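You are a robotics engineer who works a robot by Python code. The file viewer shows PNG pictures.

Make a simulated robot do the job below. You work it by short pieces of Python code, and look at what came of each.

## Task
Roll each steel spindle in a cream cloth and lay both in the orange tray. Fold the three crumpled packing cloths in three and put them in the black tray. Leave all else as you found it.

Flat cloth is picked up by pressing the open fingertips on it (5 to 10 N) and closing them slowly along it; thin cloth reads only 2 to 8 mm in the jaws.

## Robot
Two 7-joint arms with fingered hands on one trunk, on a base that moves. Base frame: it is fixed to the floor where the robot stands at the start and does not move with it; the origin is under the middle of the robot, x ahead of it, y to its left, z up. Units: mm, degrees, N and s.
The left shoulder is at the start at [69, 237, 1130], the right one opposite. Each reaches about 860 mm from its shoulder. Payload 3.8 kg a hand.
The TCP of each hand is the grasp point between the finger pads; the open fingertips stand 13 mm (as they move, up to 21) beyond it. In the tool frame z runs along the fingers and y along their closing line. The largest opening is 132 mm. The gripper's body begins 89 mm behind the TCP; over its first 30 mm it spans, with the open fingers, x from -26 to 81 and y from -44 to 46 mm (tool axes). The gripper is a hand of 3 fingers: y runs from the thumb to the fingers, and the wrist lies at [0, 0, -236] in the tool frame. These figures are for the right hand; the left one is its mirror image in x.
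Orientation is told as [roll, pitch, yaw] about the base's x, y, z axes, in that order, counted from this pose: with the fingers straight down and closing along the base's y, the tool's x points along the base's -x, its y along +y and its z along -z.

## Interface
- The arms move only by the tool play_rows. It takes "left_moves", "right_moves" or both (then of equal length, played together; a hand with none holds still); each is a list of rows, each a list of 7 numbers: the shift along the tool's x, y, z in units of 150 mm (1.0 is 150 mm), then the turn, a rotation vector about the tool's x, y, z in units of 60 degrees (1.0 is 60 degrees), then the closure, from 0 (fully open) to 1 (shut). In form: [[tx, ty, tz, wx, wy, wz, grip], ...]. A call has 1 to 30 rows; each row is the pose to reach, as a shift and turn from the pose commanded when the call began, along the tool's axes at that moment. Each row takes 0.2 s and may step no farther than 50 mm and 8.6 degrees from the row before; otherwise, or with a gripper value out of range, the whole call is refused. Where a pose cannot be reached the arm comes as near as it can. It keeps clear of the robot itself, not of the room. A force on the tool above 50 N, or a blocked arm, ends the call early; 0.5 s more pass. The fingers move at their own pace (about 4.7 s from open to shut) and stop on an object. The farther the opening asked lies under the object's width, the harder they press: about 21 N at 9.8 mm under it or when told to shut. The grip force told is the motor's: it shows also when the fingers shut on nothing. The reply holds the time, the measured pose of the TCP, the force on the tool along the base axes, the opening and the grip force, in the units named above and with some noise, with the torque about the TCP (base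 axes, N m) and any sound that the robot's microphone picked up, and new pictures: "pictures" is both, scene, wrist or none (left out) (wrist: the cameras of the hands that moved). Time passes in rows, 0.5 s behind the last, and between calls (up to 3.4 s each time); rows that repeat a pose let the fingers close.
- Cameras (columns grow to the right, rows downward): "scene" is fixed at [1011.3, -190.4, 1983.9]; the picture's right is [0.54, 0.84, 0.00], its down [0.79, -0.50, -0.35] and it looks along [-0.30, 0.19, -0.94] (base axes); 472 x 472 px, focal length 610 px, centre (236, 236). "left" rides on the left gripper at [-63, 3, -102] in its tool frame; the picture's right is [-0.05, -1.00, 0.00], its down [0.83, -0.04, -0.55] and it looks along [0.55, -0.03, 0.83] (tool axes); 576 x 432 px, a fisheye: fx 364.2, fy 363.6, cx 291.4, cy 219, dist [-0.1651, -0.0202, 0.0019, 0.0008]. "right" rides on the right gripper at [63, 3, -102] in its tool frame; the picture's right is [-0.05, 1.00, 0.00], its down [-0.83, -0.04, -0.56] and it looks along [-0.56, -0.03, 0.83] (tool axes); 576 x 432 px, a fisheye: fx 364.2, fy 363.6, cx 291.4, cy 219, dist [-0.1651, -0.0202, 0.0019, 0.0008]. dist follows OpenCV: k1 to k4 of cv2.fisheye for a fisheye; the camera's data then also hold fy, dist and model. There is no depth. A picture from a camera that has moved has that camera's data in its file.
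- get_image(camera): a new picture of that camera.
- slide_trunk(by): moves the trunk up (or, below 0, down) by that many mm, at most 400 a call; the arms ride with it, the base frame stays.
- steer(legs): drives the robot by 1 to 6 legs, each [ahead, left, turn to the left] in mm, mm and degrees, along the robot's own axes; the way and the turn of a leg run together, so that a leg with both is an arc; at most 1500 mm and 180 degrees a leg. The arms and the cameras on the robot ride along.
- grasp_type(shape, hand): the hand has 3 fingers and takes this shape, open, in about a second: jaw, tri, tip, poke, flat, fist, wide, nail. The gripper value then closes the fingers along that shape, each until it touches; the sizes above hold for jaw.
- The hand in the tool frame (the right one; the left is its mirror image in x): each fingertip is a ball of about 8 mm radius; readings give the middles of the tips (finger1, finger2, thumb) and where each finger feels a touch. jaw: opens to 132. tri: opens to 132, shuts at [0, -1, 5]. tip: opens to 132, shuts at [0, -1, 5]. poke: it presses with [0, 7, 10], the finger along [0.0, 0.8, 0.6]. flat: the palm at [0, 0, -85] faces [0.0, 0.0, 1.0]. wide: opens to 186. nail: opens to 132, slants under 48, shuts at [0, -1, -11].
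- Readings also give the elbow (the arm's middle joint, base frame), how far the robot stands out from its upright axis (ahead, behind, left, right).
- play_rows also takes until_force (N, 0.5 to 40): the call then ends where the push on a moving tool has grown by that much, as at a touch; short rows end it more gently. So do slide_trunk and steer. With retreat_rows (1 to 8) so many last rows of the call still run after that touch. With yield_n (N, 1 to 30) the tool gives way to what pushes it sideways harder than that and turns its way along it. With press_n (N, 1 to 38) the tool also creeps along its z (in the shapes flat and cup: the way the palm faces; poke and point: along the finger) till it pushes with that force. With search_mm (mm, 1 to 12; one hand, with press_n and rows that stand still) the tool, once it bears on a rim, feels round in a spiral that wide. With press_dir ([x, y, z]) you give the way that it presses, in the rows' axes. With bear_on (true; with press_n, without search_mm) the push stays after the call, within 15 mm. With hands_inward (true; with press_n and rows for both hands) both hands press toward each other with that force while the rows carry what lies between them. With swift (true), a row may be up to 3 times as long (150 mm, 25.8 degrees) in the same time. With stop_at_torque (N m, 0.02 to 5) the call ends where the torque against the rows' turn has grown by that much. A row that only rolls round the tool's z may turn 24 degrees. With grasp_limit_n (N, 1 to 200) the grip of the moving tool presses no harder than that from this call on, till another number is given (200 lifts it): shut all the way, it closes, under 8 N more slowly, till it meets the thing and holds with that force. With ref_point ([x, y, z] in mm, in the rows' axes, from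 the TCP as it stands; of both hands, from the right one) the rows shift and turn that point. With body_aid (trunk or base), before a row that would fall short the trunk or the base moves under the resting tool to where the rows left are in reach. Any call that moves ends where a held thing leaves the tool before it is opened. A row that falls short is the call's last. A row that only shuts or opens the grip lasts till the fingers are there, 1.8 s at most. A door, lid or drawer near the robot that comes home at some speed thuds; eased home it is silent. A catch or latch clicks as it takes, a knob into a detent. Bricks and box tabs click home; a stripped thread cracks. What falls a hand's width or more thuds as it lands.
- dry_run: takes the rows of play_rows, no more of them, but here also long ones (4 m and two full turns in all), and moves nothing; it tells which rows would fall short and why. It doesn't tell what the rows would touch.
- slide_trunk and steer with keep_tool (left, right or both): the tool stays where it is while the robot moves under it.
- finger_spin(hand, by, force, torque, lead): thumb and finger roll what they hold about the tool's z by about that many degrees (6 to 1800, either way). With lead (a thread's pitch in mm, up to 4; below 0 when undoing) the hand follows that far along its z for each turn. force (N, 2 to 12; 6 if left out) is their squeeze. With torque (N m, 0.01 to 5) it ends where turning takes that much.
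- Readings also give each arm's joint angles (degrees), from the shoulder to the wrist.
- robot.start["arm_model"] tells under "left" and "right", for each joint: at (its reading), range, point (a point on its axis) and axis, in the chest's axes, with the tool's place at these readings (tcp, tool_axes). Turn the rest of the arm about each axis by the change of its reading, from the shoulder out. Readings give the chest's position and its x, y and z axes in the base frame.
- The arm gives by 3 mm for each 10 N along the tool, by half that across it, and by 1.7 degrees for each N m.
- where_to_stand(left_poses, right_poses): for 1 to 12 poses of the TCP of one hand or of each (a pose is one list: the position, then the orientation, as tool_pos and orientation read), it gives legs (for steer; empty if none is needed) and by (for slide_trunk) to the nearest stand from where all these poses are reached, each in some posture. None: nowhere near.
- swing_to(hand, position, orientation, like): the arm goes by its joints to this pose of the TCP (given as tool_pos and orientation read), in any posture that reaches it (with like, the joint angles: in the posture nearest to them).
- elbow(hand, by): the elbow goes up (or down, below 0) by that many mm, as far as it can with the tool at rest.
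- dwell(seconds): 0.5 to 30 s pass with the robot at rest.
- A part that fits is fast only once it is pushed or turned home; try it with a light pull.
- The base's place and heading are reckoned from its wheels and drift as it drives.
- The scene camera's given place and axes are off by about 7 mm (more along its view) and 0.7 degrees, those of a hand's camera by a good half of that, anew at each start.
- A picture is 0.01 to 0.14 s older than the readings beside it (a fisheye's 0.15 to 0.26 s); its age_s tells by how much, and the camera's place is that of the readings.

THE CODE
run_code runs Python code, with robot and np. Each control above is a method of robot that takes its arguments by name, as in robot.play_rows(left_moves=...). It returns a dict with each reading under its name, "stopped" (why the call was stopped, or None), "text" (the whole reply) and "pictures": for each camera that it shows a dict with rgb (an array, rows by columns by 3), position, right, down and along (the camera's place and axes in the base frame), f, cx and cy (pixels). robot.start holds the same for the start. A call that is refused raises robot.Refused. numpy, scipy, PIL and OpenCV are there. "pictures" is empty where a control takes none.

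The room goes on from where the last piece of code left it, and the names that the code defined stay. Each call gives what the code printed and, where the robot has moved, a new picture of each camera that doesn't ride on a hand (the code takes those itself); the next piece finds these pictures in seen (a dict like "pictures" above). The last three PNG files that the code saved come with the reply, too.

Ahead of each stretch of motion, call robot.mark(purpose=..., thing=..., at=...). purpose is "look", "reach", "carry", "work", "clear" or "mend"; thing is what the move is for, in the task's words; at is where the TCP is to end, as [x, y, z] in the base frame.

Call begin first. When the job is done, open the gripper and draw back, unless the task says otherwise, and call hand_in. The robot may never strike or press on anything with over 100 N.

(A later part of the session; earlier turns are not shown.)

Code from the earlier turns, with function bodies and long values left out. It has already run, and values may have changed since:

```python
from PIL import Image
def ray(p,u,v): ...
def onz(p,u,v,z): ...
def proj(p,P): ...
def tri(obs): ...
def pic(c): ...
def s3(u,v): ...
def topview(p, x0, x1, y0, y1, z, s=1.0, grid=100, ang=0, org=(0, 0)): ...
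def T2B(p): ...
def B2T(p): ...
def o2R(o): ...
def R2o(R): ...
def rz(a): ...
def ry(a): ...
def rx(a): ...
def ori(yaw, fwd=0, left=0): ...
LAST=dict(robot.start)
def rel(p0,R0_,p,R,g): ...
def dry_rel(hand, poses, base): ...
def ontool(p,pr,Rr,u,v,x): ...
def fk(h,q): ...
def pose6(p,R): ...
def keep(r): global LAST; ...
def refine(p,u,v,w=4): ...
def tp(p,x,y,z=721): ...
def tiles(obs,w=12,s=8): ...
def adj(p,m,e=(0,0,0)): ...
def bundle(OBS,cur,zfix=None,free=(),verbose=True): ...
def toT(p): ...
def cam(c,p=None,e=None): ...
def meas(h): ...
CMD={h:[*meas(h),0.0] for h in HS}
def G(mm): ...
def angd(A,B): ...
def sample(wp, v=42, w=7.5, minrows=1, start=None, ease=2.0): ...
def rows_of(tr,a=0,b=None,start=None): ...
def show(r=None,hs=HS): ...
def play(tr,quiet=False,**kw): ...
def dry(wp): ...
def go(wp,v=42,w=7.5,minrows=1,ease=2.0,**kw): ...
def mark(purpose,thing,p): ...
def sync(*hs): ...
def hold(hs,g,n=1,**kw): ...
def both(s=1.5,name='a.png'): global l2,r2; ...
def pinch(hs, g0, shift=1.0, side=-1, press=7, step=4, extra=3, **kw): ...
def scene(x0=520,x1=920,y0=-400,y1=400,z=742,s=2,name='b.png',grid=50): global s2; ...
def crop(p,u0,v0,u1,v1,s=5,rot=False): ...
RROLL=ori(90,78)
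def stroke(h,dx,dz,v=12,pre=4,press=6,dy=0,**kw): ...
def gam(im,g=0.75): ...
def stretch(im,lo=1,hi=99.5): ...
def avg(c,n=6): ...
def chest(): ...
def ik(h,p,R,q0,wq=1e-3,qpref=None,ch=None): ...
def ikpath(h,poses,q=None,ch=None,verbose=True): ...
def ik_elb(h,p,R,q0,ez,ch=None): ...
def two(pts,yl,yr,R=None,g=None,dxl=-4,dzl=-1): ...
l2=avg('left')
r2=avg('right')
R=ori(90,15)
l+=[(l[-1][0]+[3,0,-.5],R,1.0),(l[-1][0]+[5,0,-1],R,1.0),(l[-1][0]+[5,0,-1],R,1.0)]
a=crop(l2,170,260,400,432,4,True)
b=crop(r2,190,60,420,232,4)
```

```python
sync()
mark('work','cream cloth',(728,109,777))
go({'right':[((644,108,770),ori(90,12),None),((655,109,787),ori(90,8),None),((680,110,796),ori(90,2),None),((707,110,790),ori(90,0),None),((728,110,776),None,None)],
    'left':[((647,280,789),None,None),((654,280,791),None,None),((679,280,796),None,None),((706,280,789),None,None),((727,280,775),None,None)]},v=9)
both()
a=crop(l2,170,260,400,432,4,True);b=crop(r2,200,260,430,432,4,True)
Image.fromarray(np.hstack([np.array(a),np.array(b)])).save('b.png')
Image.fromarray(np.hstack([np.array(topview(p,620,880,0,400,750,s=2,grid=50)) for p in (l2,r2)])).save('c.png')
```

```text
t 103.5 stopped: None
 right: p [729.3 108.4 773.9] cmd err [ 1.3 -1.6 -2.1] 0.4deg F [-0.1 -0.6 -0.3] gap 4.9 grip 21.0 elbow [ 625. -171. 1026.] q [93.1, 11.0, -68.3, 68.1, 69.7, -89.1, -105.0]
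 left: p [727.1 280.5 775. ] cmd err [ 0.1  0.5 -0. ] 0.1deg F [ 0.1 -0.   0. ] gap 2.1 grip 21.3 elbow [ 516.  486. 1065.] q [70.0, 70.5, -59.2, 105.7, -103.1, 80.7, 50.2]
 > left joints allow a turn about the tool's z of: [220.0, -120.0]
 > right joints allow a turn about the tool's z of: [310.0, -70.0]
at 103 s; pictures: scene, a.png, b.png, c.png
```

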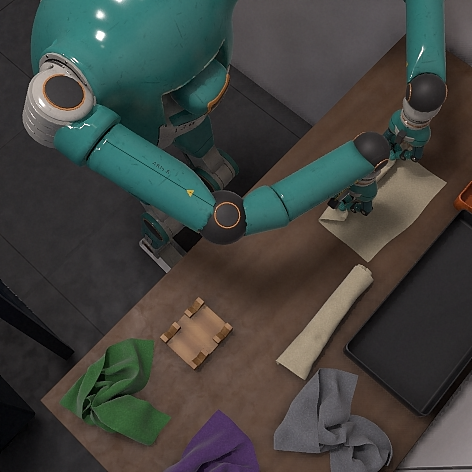

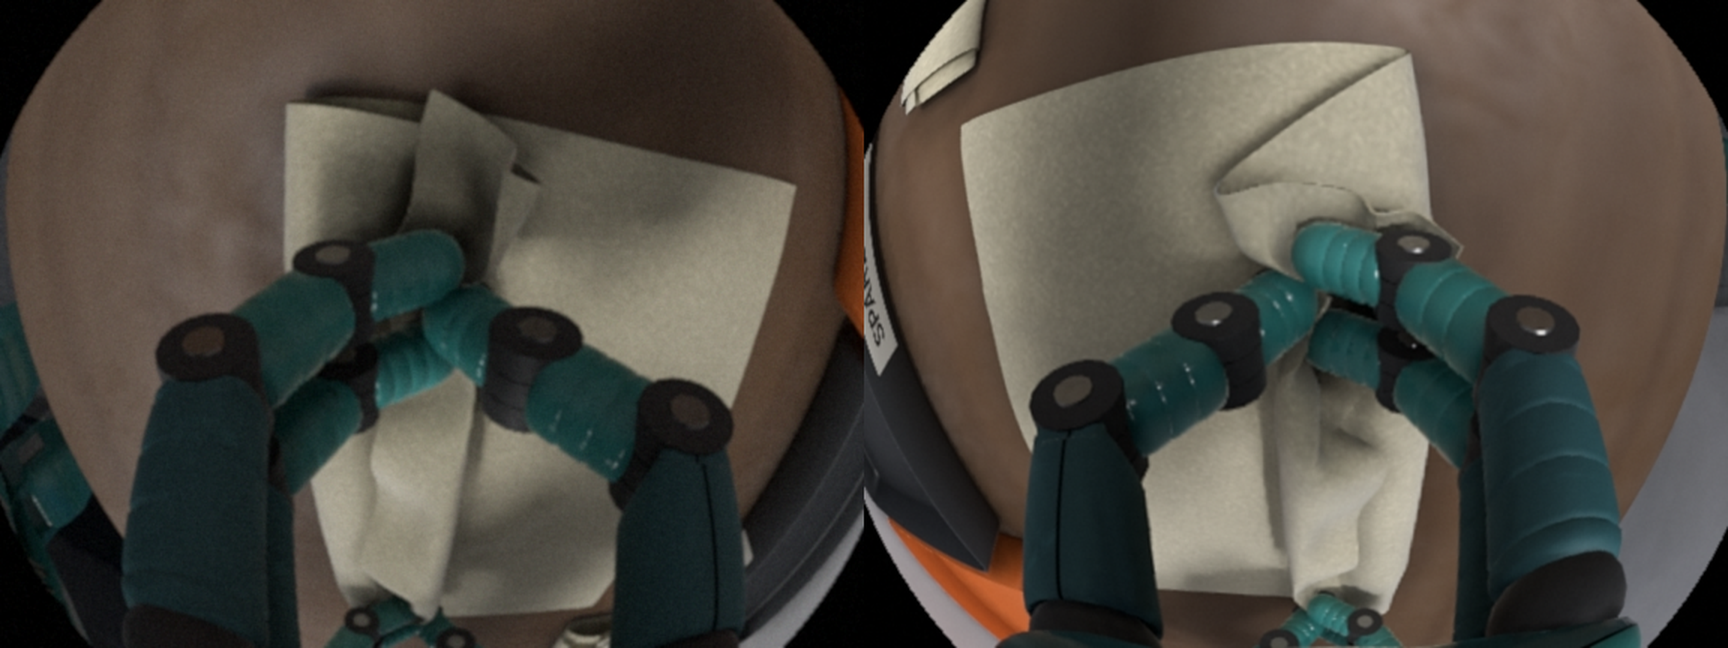

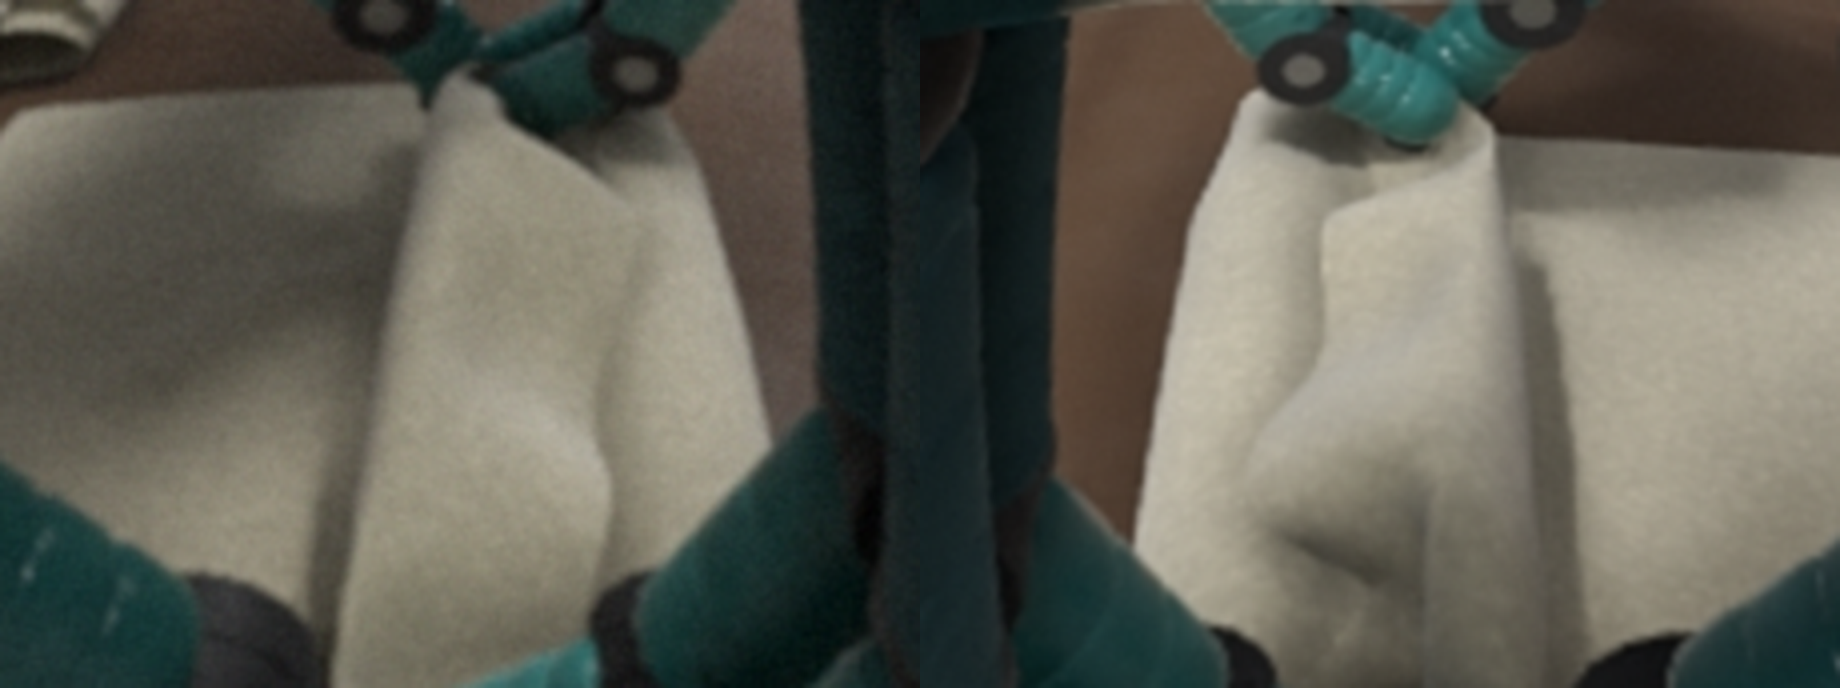

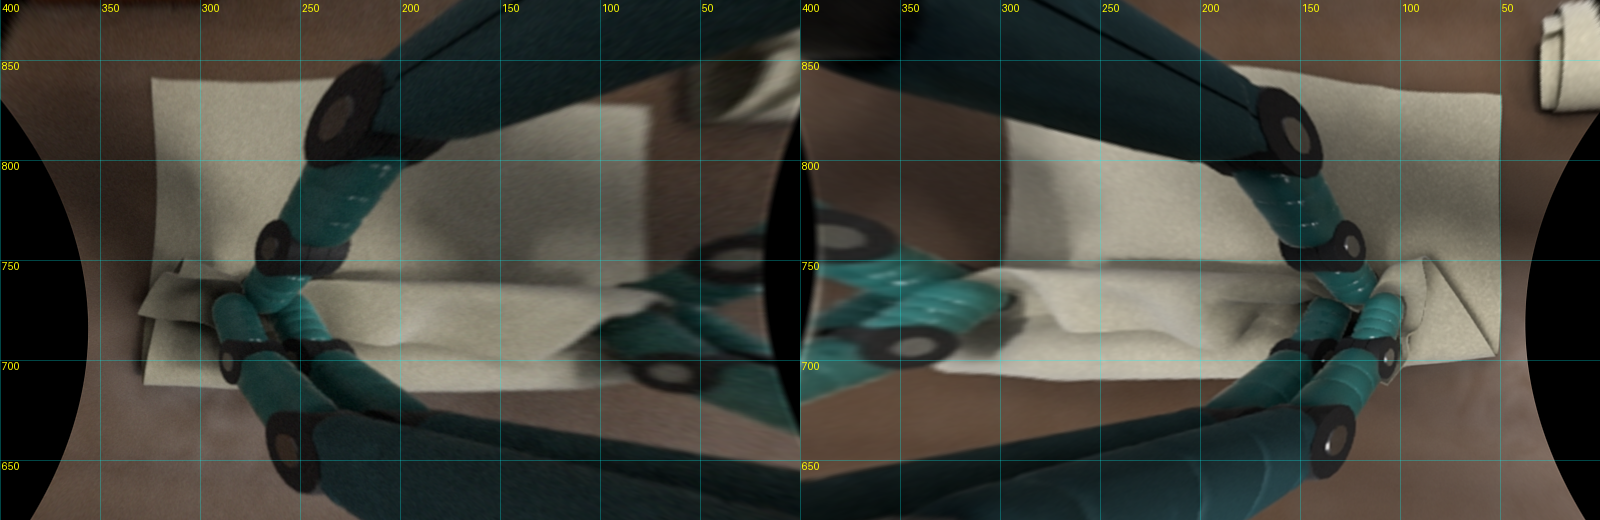

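```python
sync()
go({'right':[((738,105,768),ori(90),None)],'left':[((736,278,767),ori(90),None)]},v=6,quiet=True)
mark('clear','cream cloth',(752,105,820))
R=ori(90)
play({h:[((x+dx,y,z+dz),R,G(32)) for x,z in [(742,768),(747,769),(750,770),(752,771),(752,772)]] for h,y,dx,dz in [('right',105,0,0),('left',278,-2,-1)]})
go({'right':[((753,103,800),None,None),((745,70,840),None,None)],'left':[((751,280,800),None,None),((755,300,840),None,None)]},v=[14,25])
both();scene()
```

```text
t 106.0 stopped: None
 right: p [751.5 105.6 772.1] cmd err [-0.5  0.6  0.1] 0.4deg F [-0.4 -0.3 -0.2] gap 33.6 grip 0.0 elbow [ 624. -164. 1030.] q [94.0, 9.9, -67.7, 62.0, 70.1, -87.9, -109.7]
 left: p [750.7 278.  770.8] cmd err [ 0.7  0.  -0.2] 0.0deg F [ 0.2 -0.1  0. ] gap 31.8 grip 0.0 elbow [ 530.  473. 1058.] q [71.7, 67.1, -59.3, 99.1, -102.3, 81.3, 47.1]
 > left joints allow a turn about the tool's z of: [220.0, -140.0]
 > right joints allow a turn about the tool's z of: [320.0, -60.0]
t 107.6 stopped: None
 right: p [744.3  71.1 839.6] cmd err [-0.7  1.1 -0.4] 0.2deg F [-0.2 -0.5 -0.4] gap 32.5 grip 0.0 elbow [ 639. -208. 1055.] q [95.9, 18.9, -63.3, 76.4, 73.7, -95.7, -105.3]
 left: p [755.2 299.7 839.5] cmd err [ 0.2 -0.3 -0.5] 0.1deg F [ 0.1  0.2 -0.1] gap 31.8 grip 0.1 elbow [ 522.  487. 1093.] q [75.8, 72.7, -55.4, 100.7, -95.8, 87.3, 44.5]
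 > left joints allow a turn about the tool's z of: [210.0, -130.0]
 > right joints allow a turn about the tool's z of: [290.0, -60.0]
at 108 s; pictures: scene, a.png, b.png
```

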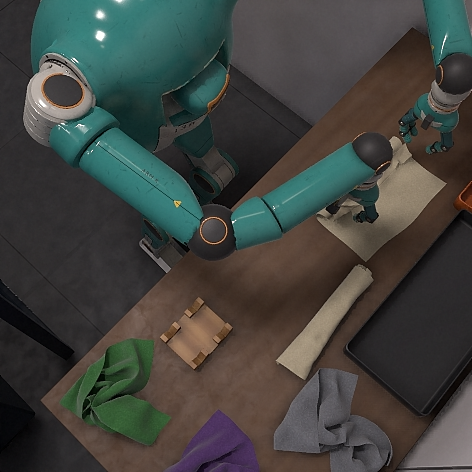

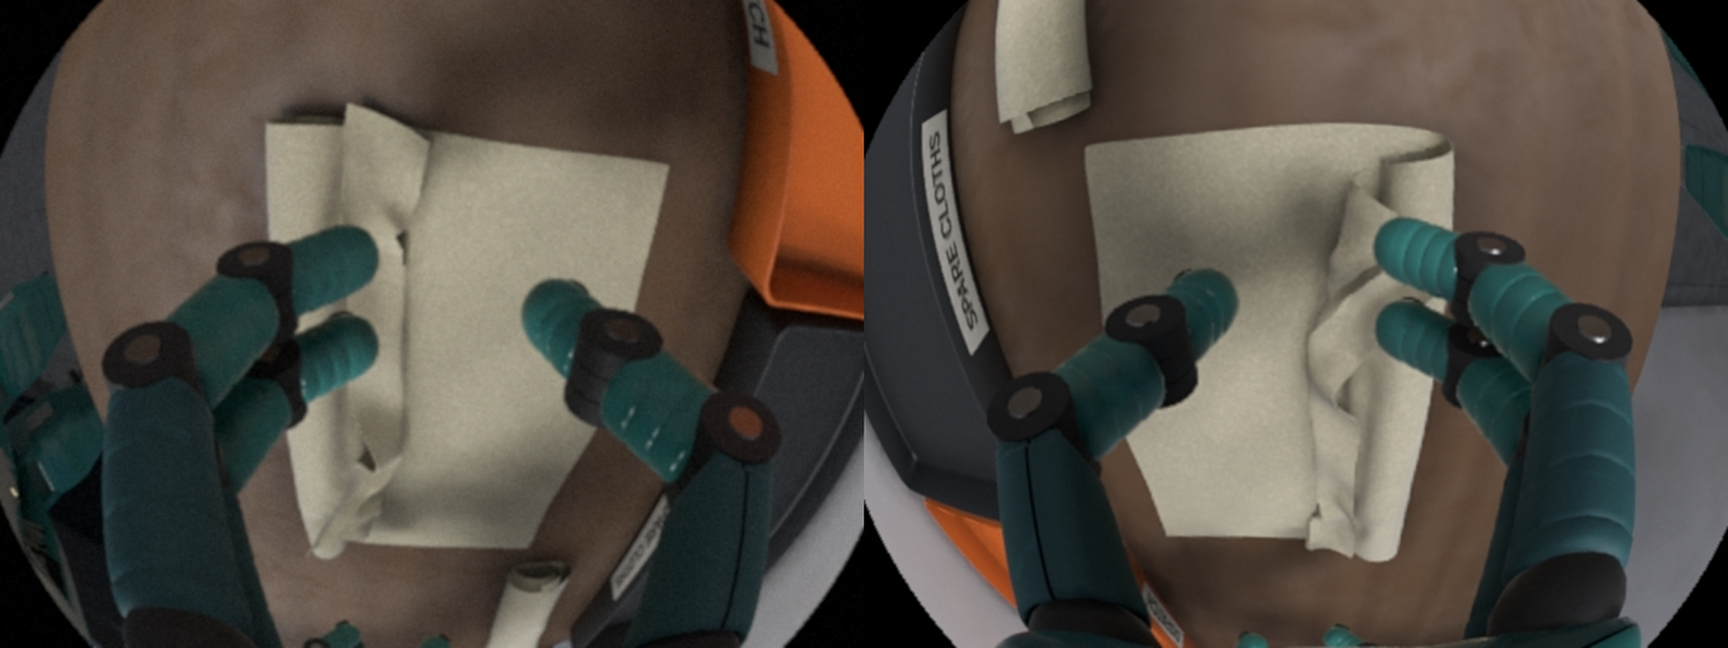

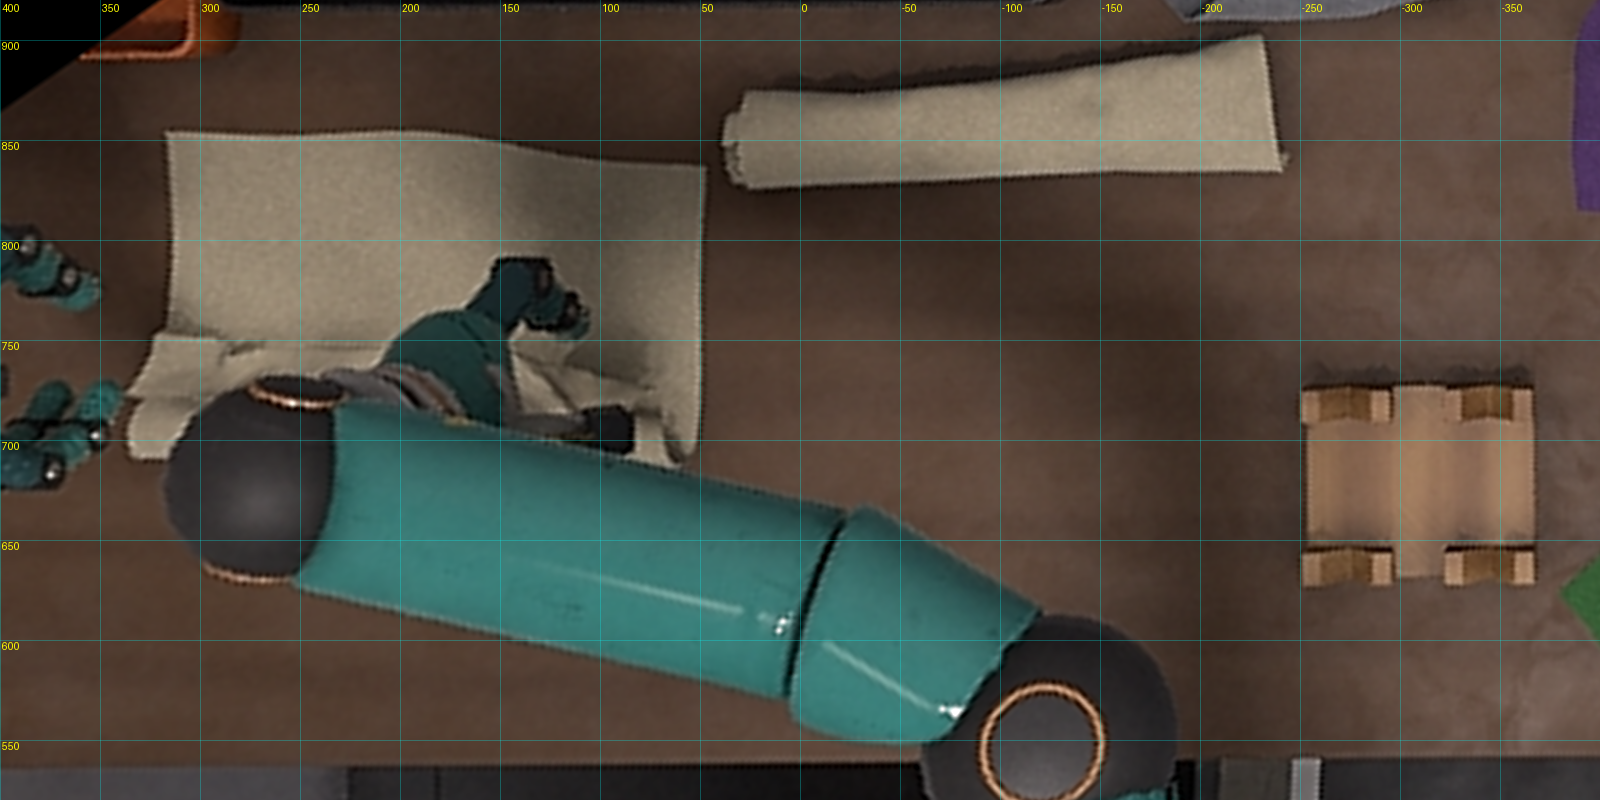

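```python
for toe in (0,10):
    RR=rz(toe)@ori(90,78)
    dry({'right':[((730,110,865),ori(90,40),None),((706,185,855),RR,None),((707,188,800),None,None),((800,188,797),None,None),((888,188,790),None,None)],
         'left':[((770,340,850),None,None),((790,380,860),None,None),None,None,None]})
dry({'left':[((730,250,865),ori(90,40),None),((706,195,855),ori(90,78),None),((707,195,800),None,None),((800,195,797),None,None),((888,195,790),None,None)],
     'right':[((745,0,850),None,None),((745,-40,850),None,None),None,None,None]})
Image.fromarray(np.hstack([np.array(topview(p,620,880,0,400,752,s=2,grid=50)) for p in (l2,r2)])).save('c.png')
```

```text
DRY: ['every row is in reach']
DRY: ['every row is in reach']
DRY: ['left hand would fall short: row 2, 3, 4, 5 (row 2: joint 4, 5 at its end (1 is at the shoulder); short by 45.0 mm and 28.0 degrees; another posture of the arm reaches the last pose; with body_aid the robot looks for a place from which the rows are in reach)']
at 108 s; pictures: scene, c.png
```

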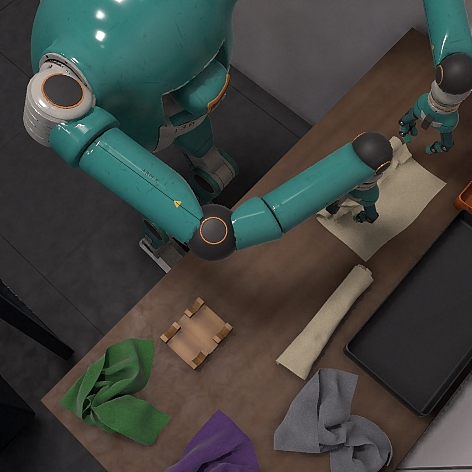

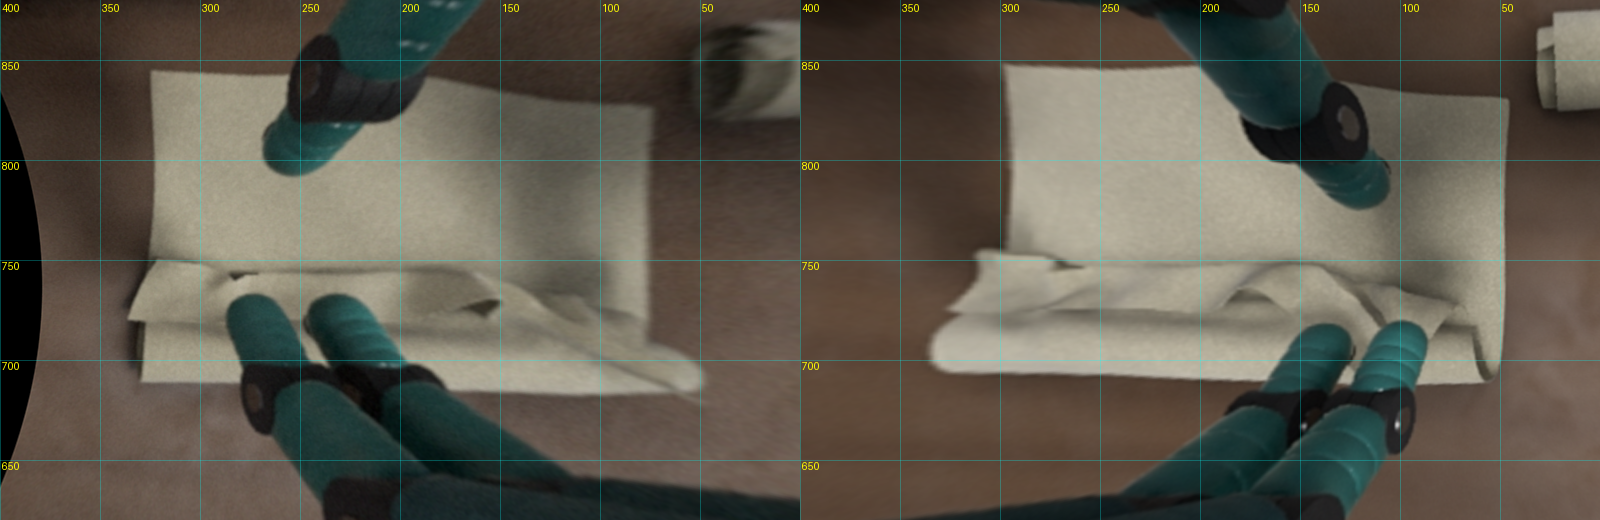

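```python
mark('reach','cream cloth',(707,188,803))
go({'right':[((730,110,862),ori(90,36),None),((706,186,845),RROLL,None)],
    'left':[((770,340,850),None,None),((790,380,858),None,None)]},v=35)
r=keep(robot.grasp_type(shape='flat',hand='right'));CMD['right'][2]=0.0
go({'right':[((707,188,806),None,None)]},v=15)
both();scene()
```

```text
t 110.5 stopped: None
 right: p [705.5 186.2 844.7] cmd err [-0.5  0.2 -0.3] 0.2deg F [ 0.1  0.1 -2.1] gap 32.9 grip 0.1 elbow [ 576.  -61. 1029.] q [100.9, -9.9, -104.2, 81.0, 10.3, -109.4, -57.0]
 left: p [790.2 380.1 857.3] cmd err [ 0.2  0.1 -0.7] 0.2deg F [0.2 0.  0.1] gap 31.8 grip 0.0 elbow [ 515.  494. 1106.] q [76.4, 75.5, -53.8, 86.7, -93.2, 88.1, 28.2]
 > left joints allow a turn about the tool's z of: [200.0, -140.0]
 > right joints allow a turn about the tool's z of: [260.0, -140.0]
t 112.7 stopped: None
 right: p [706.9 188.3 805.7] cmd err [-0.1  0.3 -0.3] 0.2deg F [-0.1  0.  -1.9] gap 0.0 grip 0.0 elbow [ 561.  -55. 1004.] q [96.4, -12.7, -108.1, 74.0, 8.3, -105.8, -55.2]
 > right joints allow a turn about the tool's z of: [260.0, -140.0]
at 113 s; pictures: scene, a.png, b.png
```

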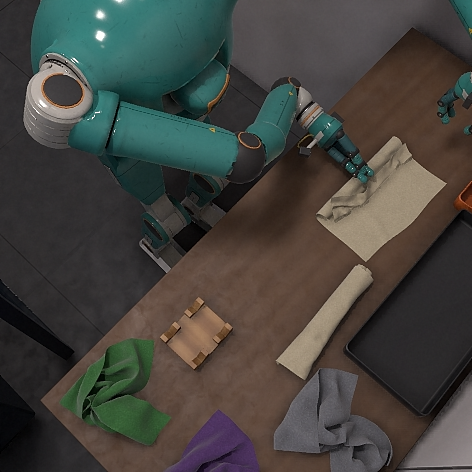

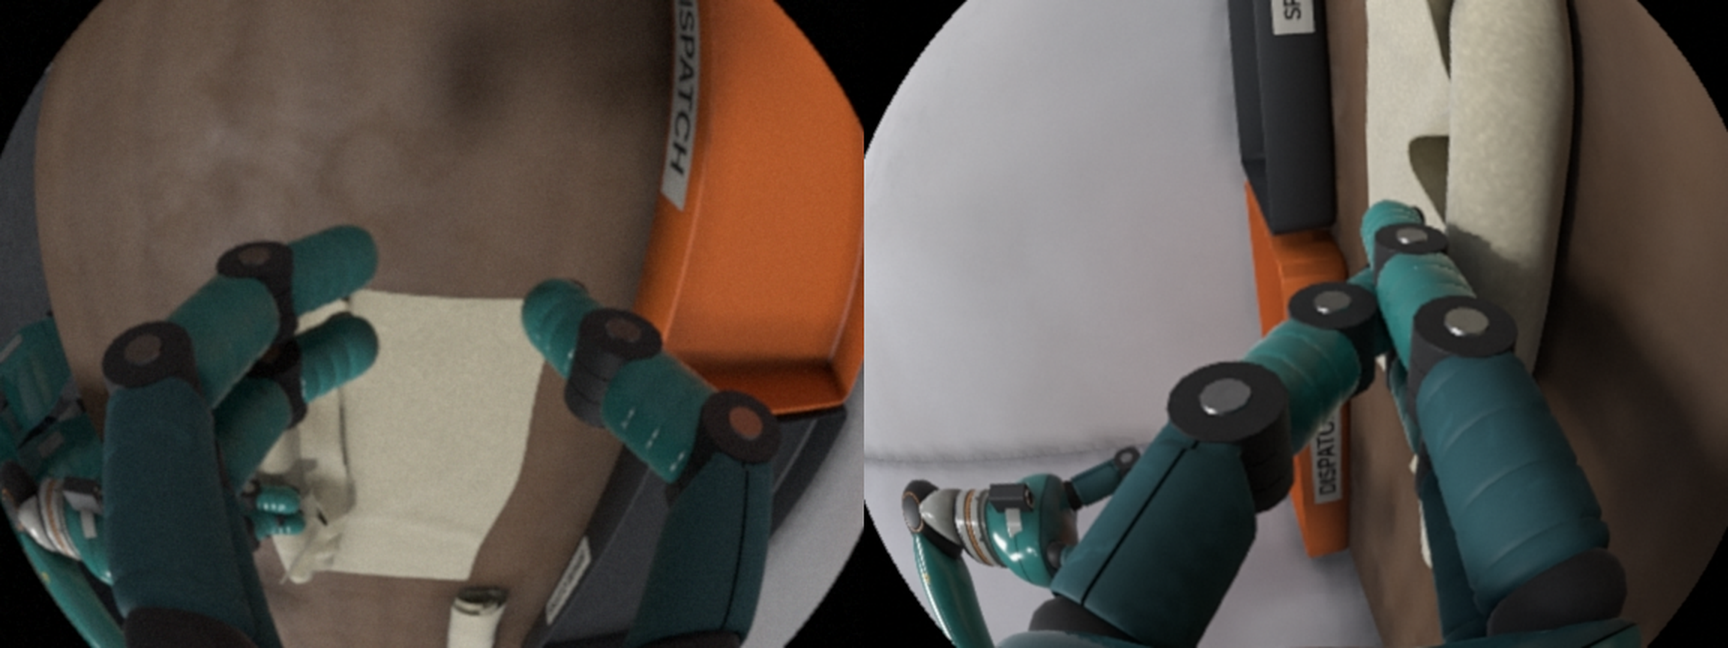

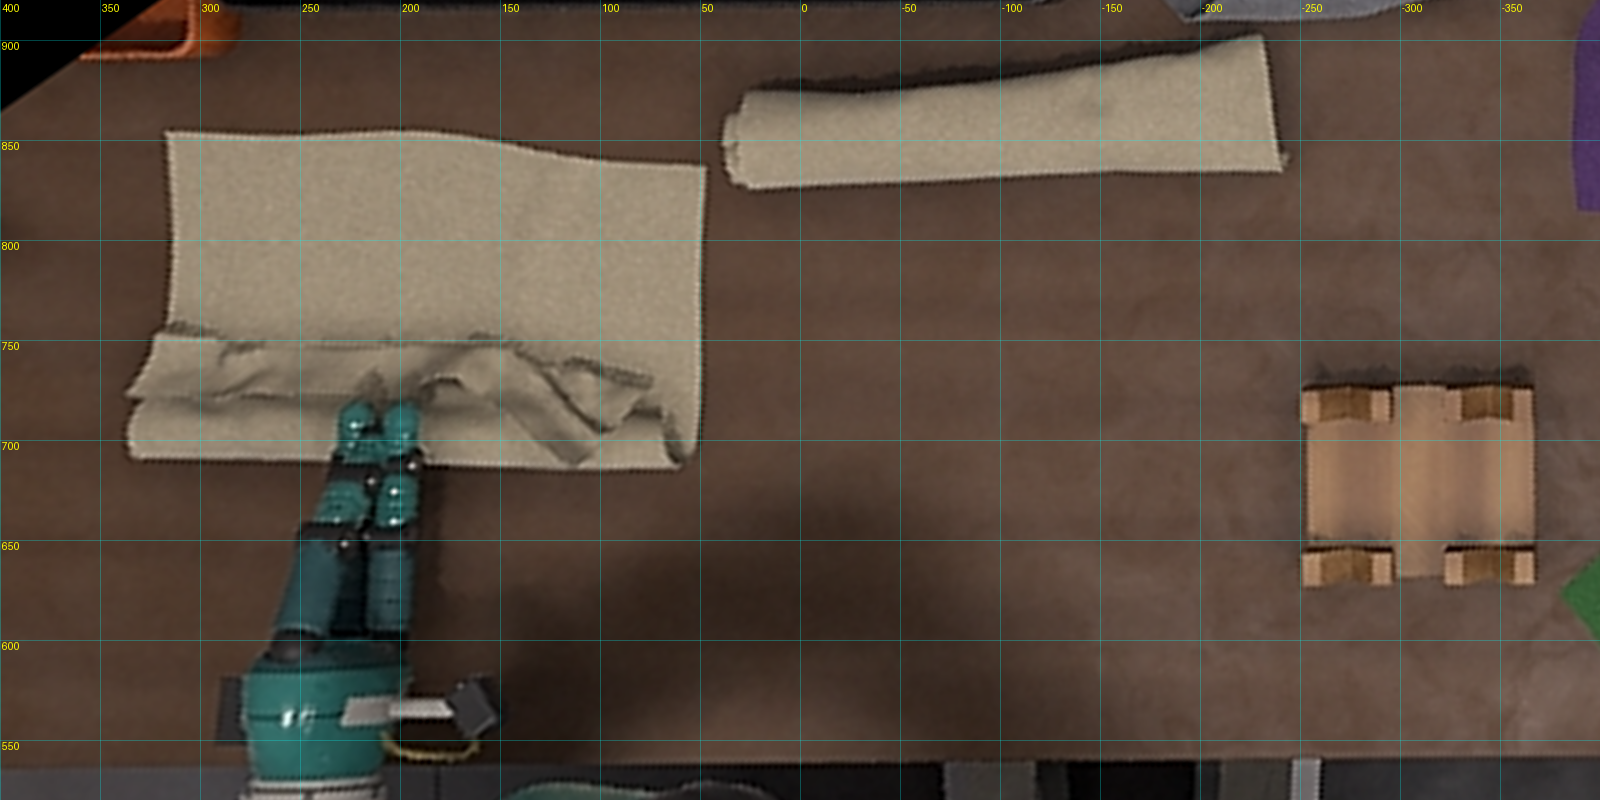

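```python
dry({'right':[((800,188,795),None,None),((886,188,788),None,None)]})
mark('work','cream cloth',(886,188,792))
stroke('right',178,-9,pre=4,press=5.5,v=12)
l2=avg('left');s2=avg('scene')
stretch(crop(l2,200,170,440,432,4,True)).save('a.png')
stretch(topview(s2,690,930,20,360,745,s=4,grid=50)).save('c.png')
```

```text
DRY: ['every row is in reach']
t 117.4 stopped: None
 right: p [884.7 188.7 788.9] cmd err [-0.2  0.4 -7.8] 0.6deg F [ 0.2 -1.   2.5] gap 0.0 grip 0.2 elbow [544. -45. 991.] q [93.5, -16.3, -106.7, 31.5, 6.4, -67.5, -61.5]
 > right_touch: [[12.3, 39.4, -86.1], [-11.0, 38.7, -85.5], -]
 > right joints allow a turn about the tool's z of: [250.0, -120.0]
at 117 s; pictures: scene, a.png, c.png
```

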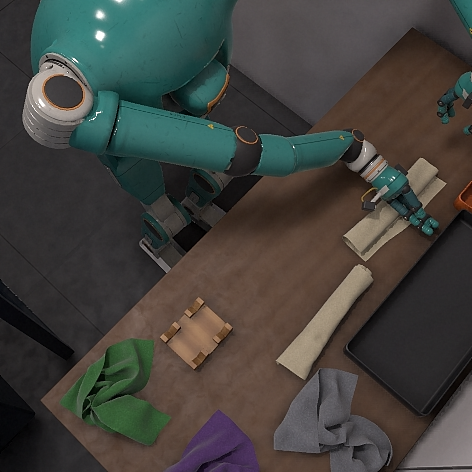

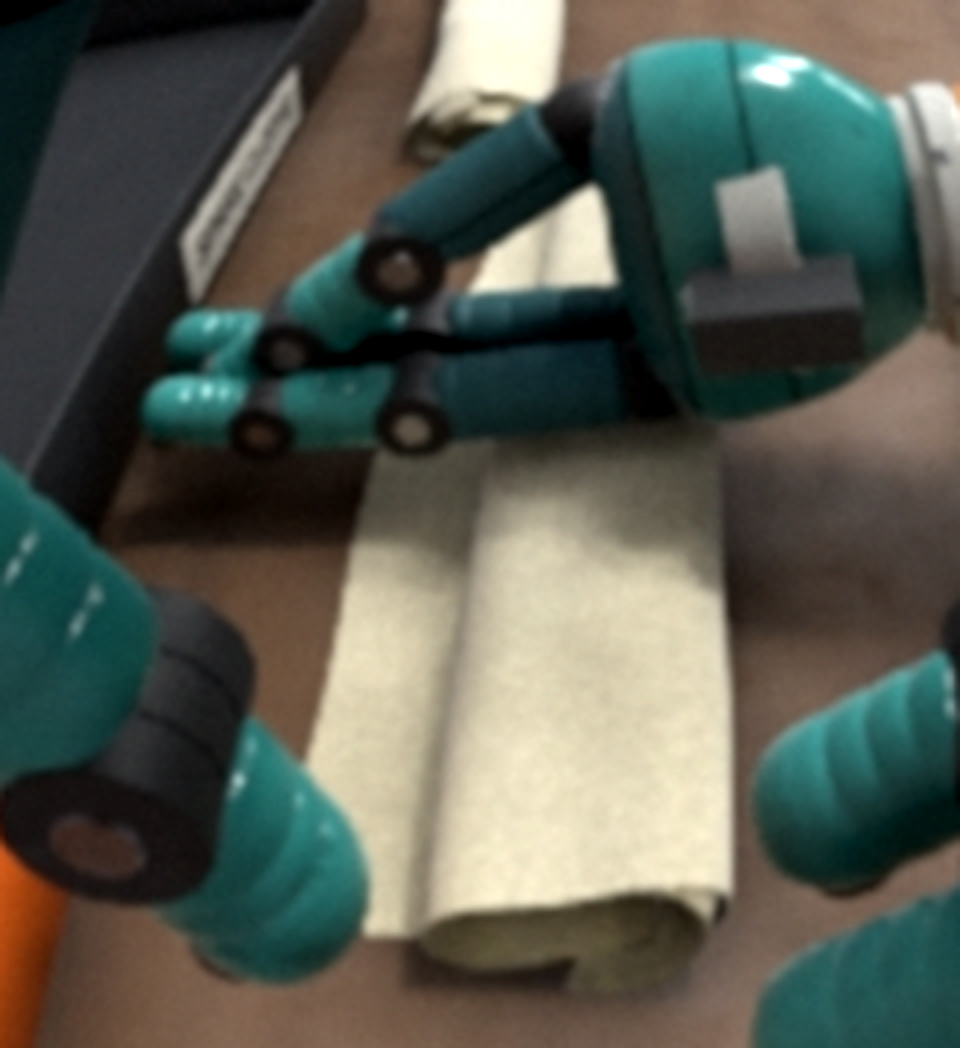

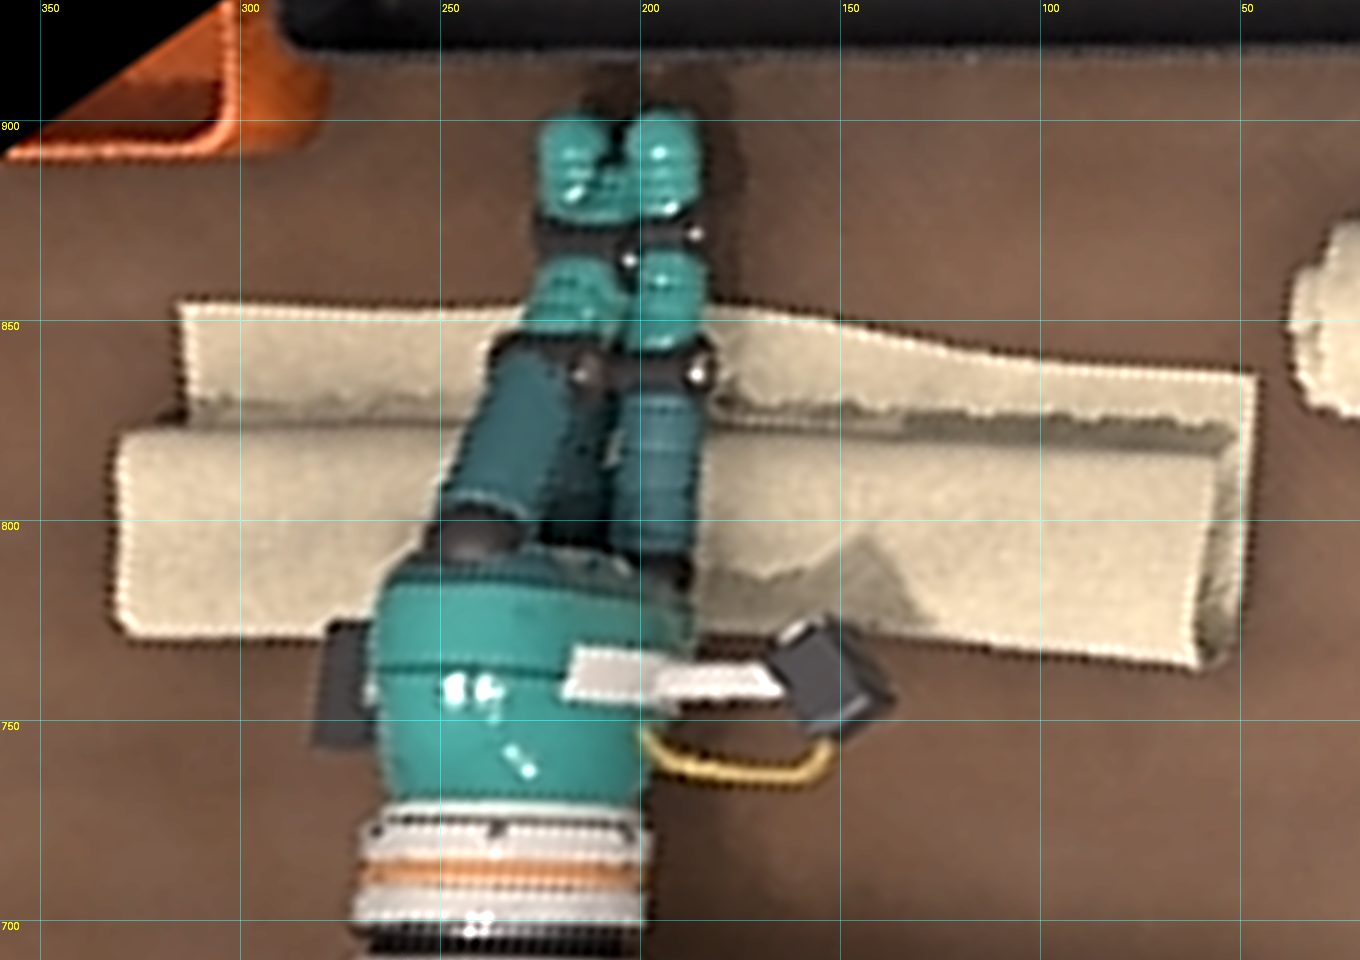

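```python
sync('right')
go({'right':[((882,188,814),RROLL,None),((840,188,822),None,None),((795,188,818),None,None),((791,188,806),None,None)]},v=[14,35,30,10],quiet=True)
stroke('right',96,-3,pre=3,press=4.5)
s2=avg('scene');a=stretch(topview(s2,750,930,20,360,745,s=4,grid=50));a.save('c.png')
l2=avg('left');stretch(crop(l2,200,170,440,432,4,True)).save('a.png')
```

```text
t 122.5 stopped: None
 right: p [886.9 188.8 797.6] cmd err [ 0.   0.7 -3.9] 0.2deg F [0.3 0.  0.5] gap 0.0 grip 0.2 elbow [547. -47. 994.] q [94.1, -15.5, -106.0, 33.0, 5.3, -68.6, -61.8]
 > right joints allow a turn about the tool's z of: [250.0, -120.0]
at 123 s; pictures: scene, c.png, a.png
```

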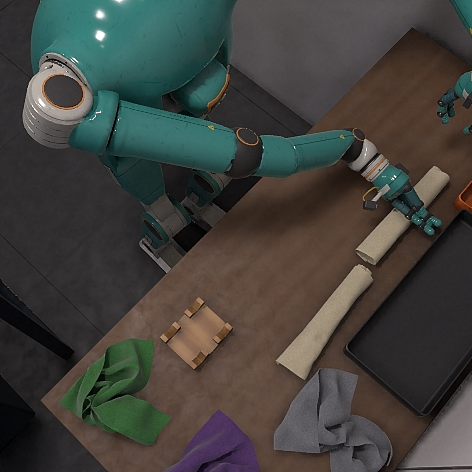

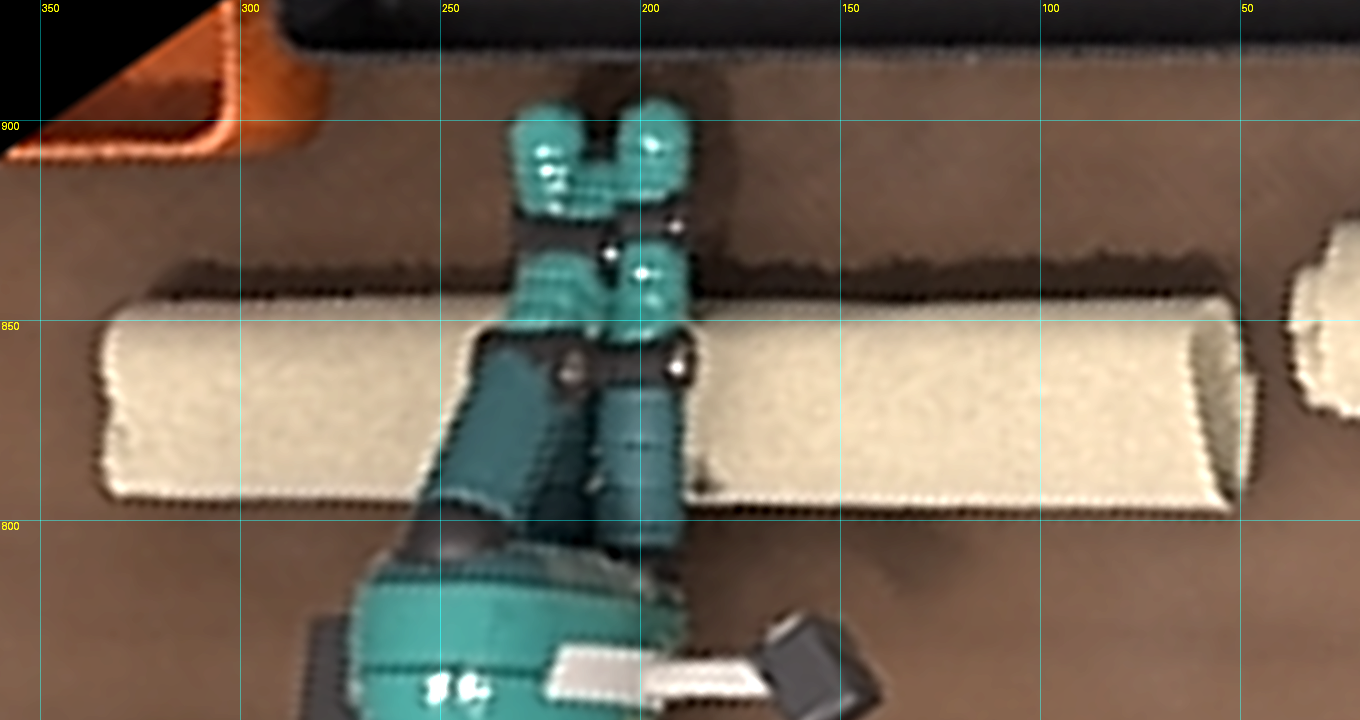

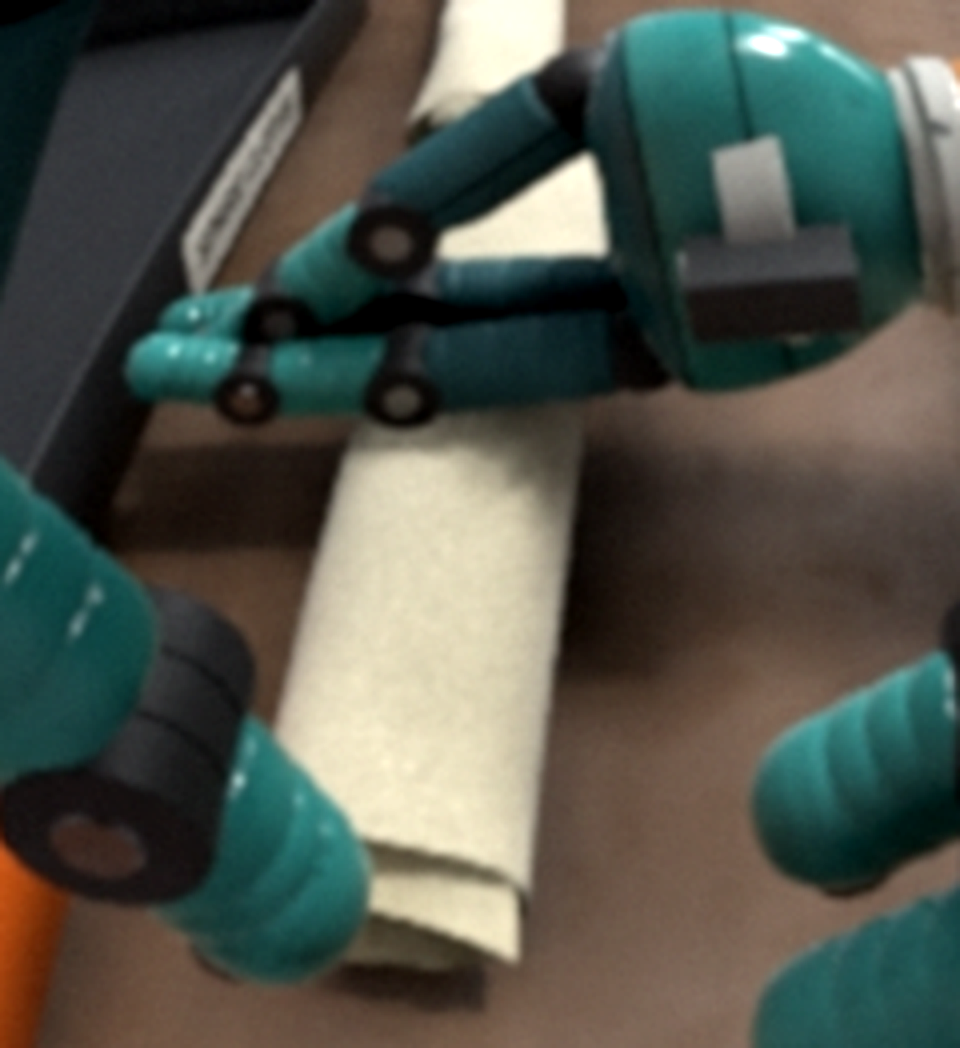

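```python
sync('right')
go({'right':[((884,188,817),RROLL,None),((855,188,823),None,None),((828,188,819),None,None),((825,188,805),None,None)]},v=[14,30,25,10],quiet=True)
stroke('right',63,-3,pre=3,press=5,v=11)
mark('clear','cream cloth',(800,-20,900))
wp={'right':[((886,187,825),RROLL,None),((865,150,870),ori(90,66),None),((815,40,895),ori(90,35),None),((790,-60,900),ori(90,15),None)]}
dry(wp)
go(wp,v=[10,28,40,35])
s2=avg('scene');a=stretch(topview(s2,750,930,-280,360,745,s=2.5,grid=50));a.save('c.png')
both()
```

```text
t 127.0 stopped: None
 right: p [887.6 188.  797.5] cmd err [-0.1  0.3 -3.3] 0.2deg F [ 0.1 -0.  -0.2] gap 0.0 grip 0.0 elbow [548. -49. 992.] q [93.5, -15.1, -104.6, 33.2, 3.6, -68.7, -62.3]
 > right joints allow a turn about the tool's z of: [250.0, -120.0]
DRY: ['every row is in reach']
t 130.3 stopped: None
 right: p [789.7 -60.6 900.3] cmd err [-0.3 -0.6  0.3] 0.2deg F [-0.5 -0.5 -0.7] gap 126.0 grip 0.0 elbow [ 633. -344. 1124.] q [100.9, 46.1, -70.1, 101.2, 74.3, -87.6, -102.7]
 > right joints allow a turn about the tool's z of: [290.0, -70.0]
at 130 s; pictures: scene, c.png, a.png
```

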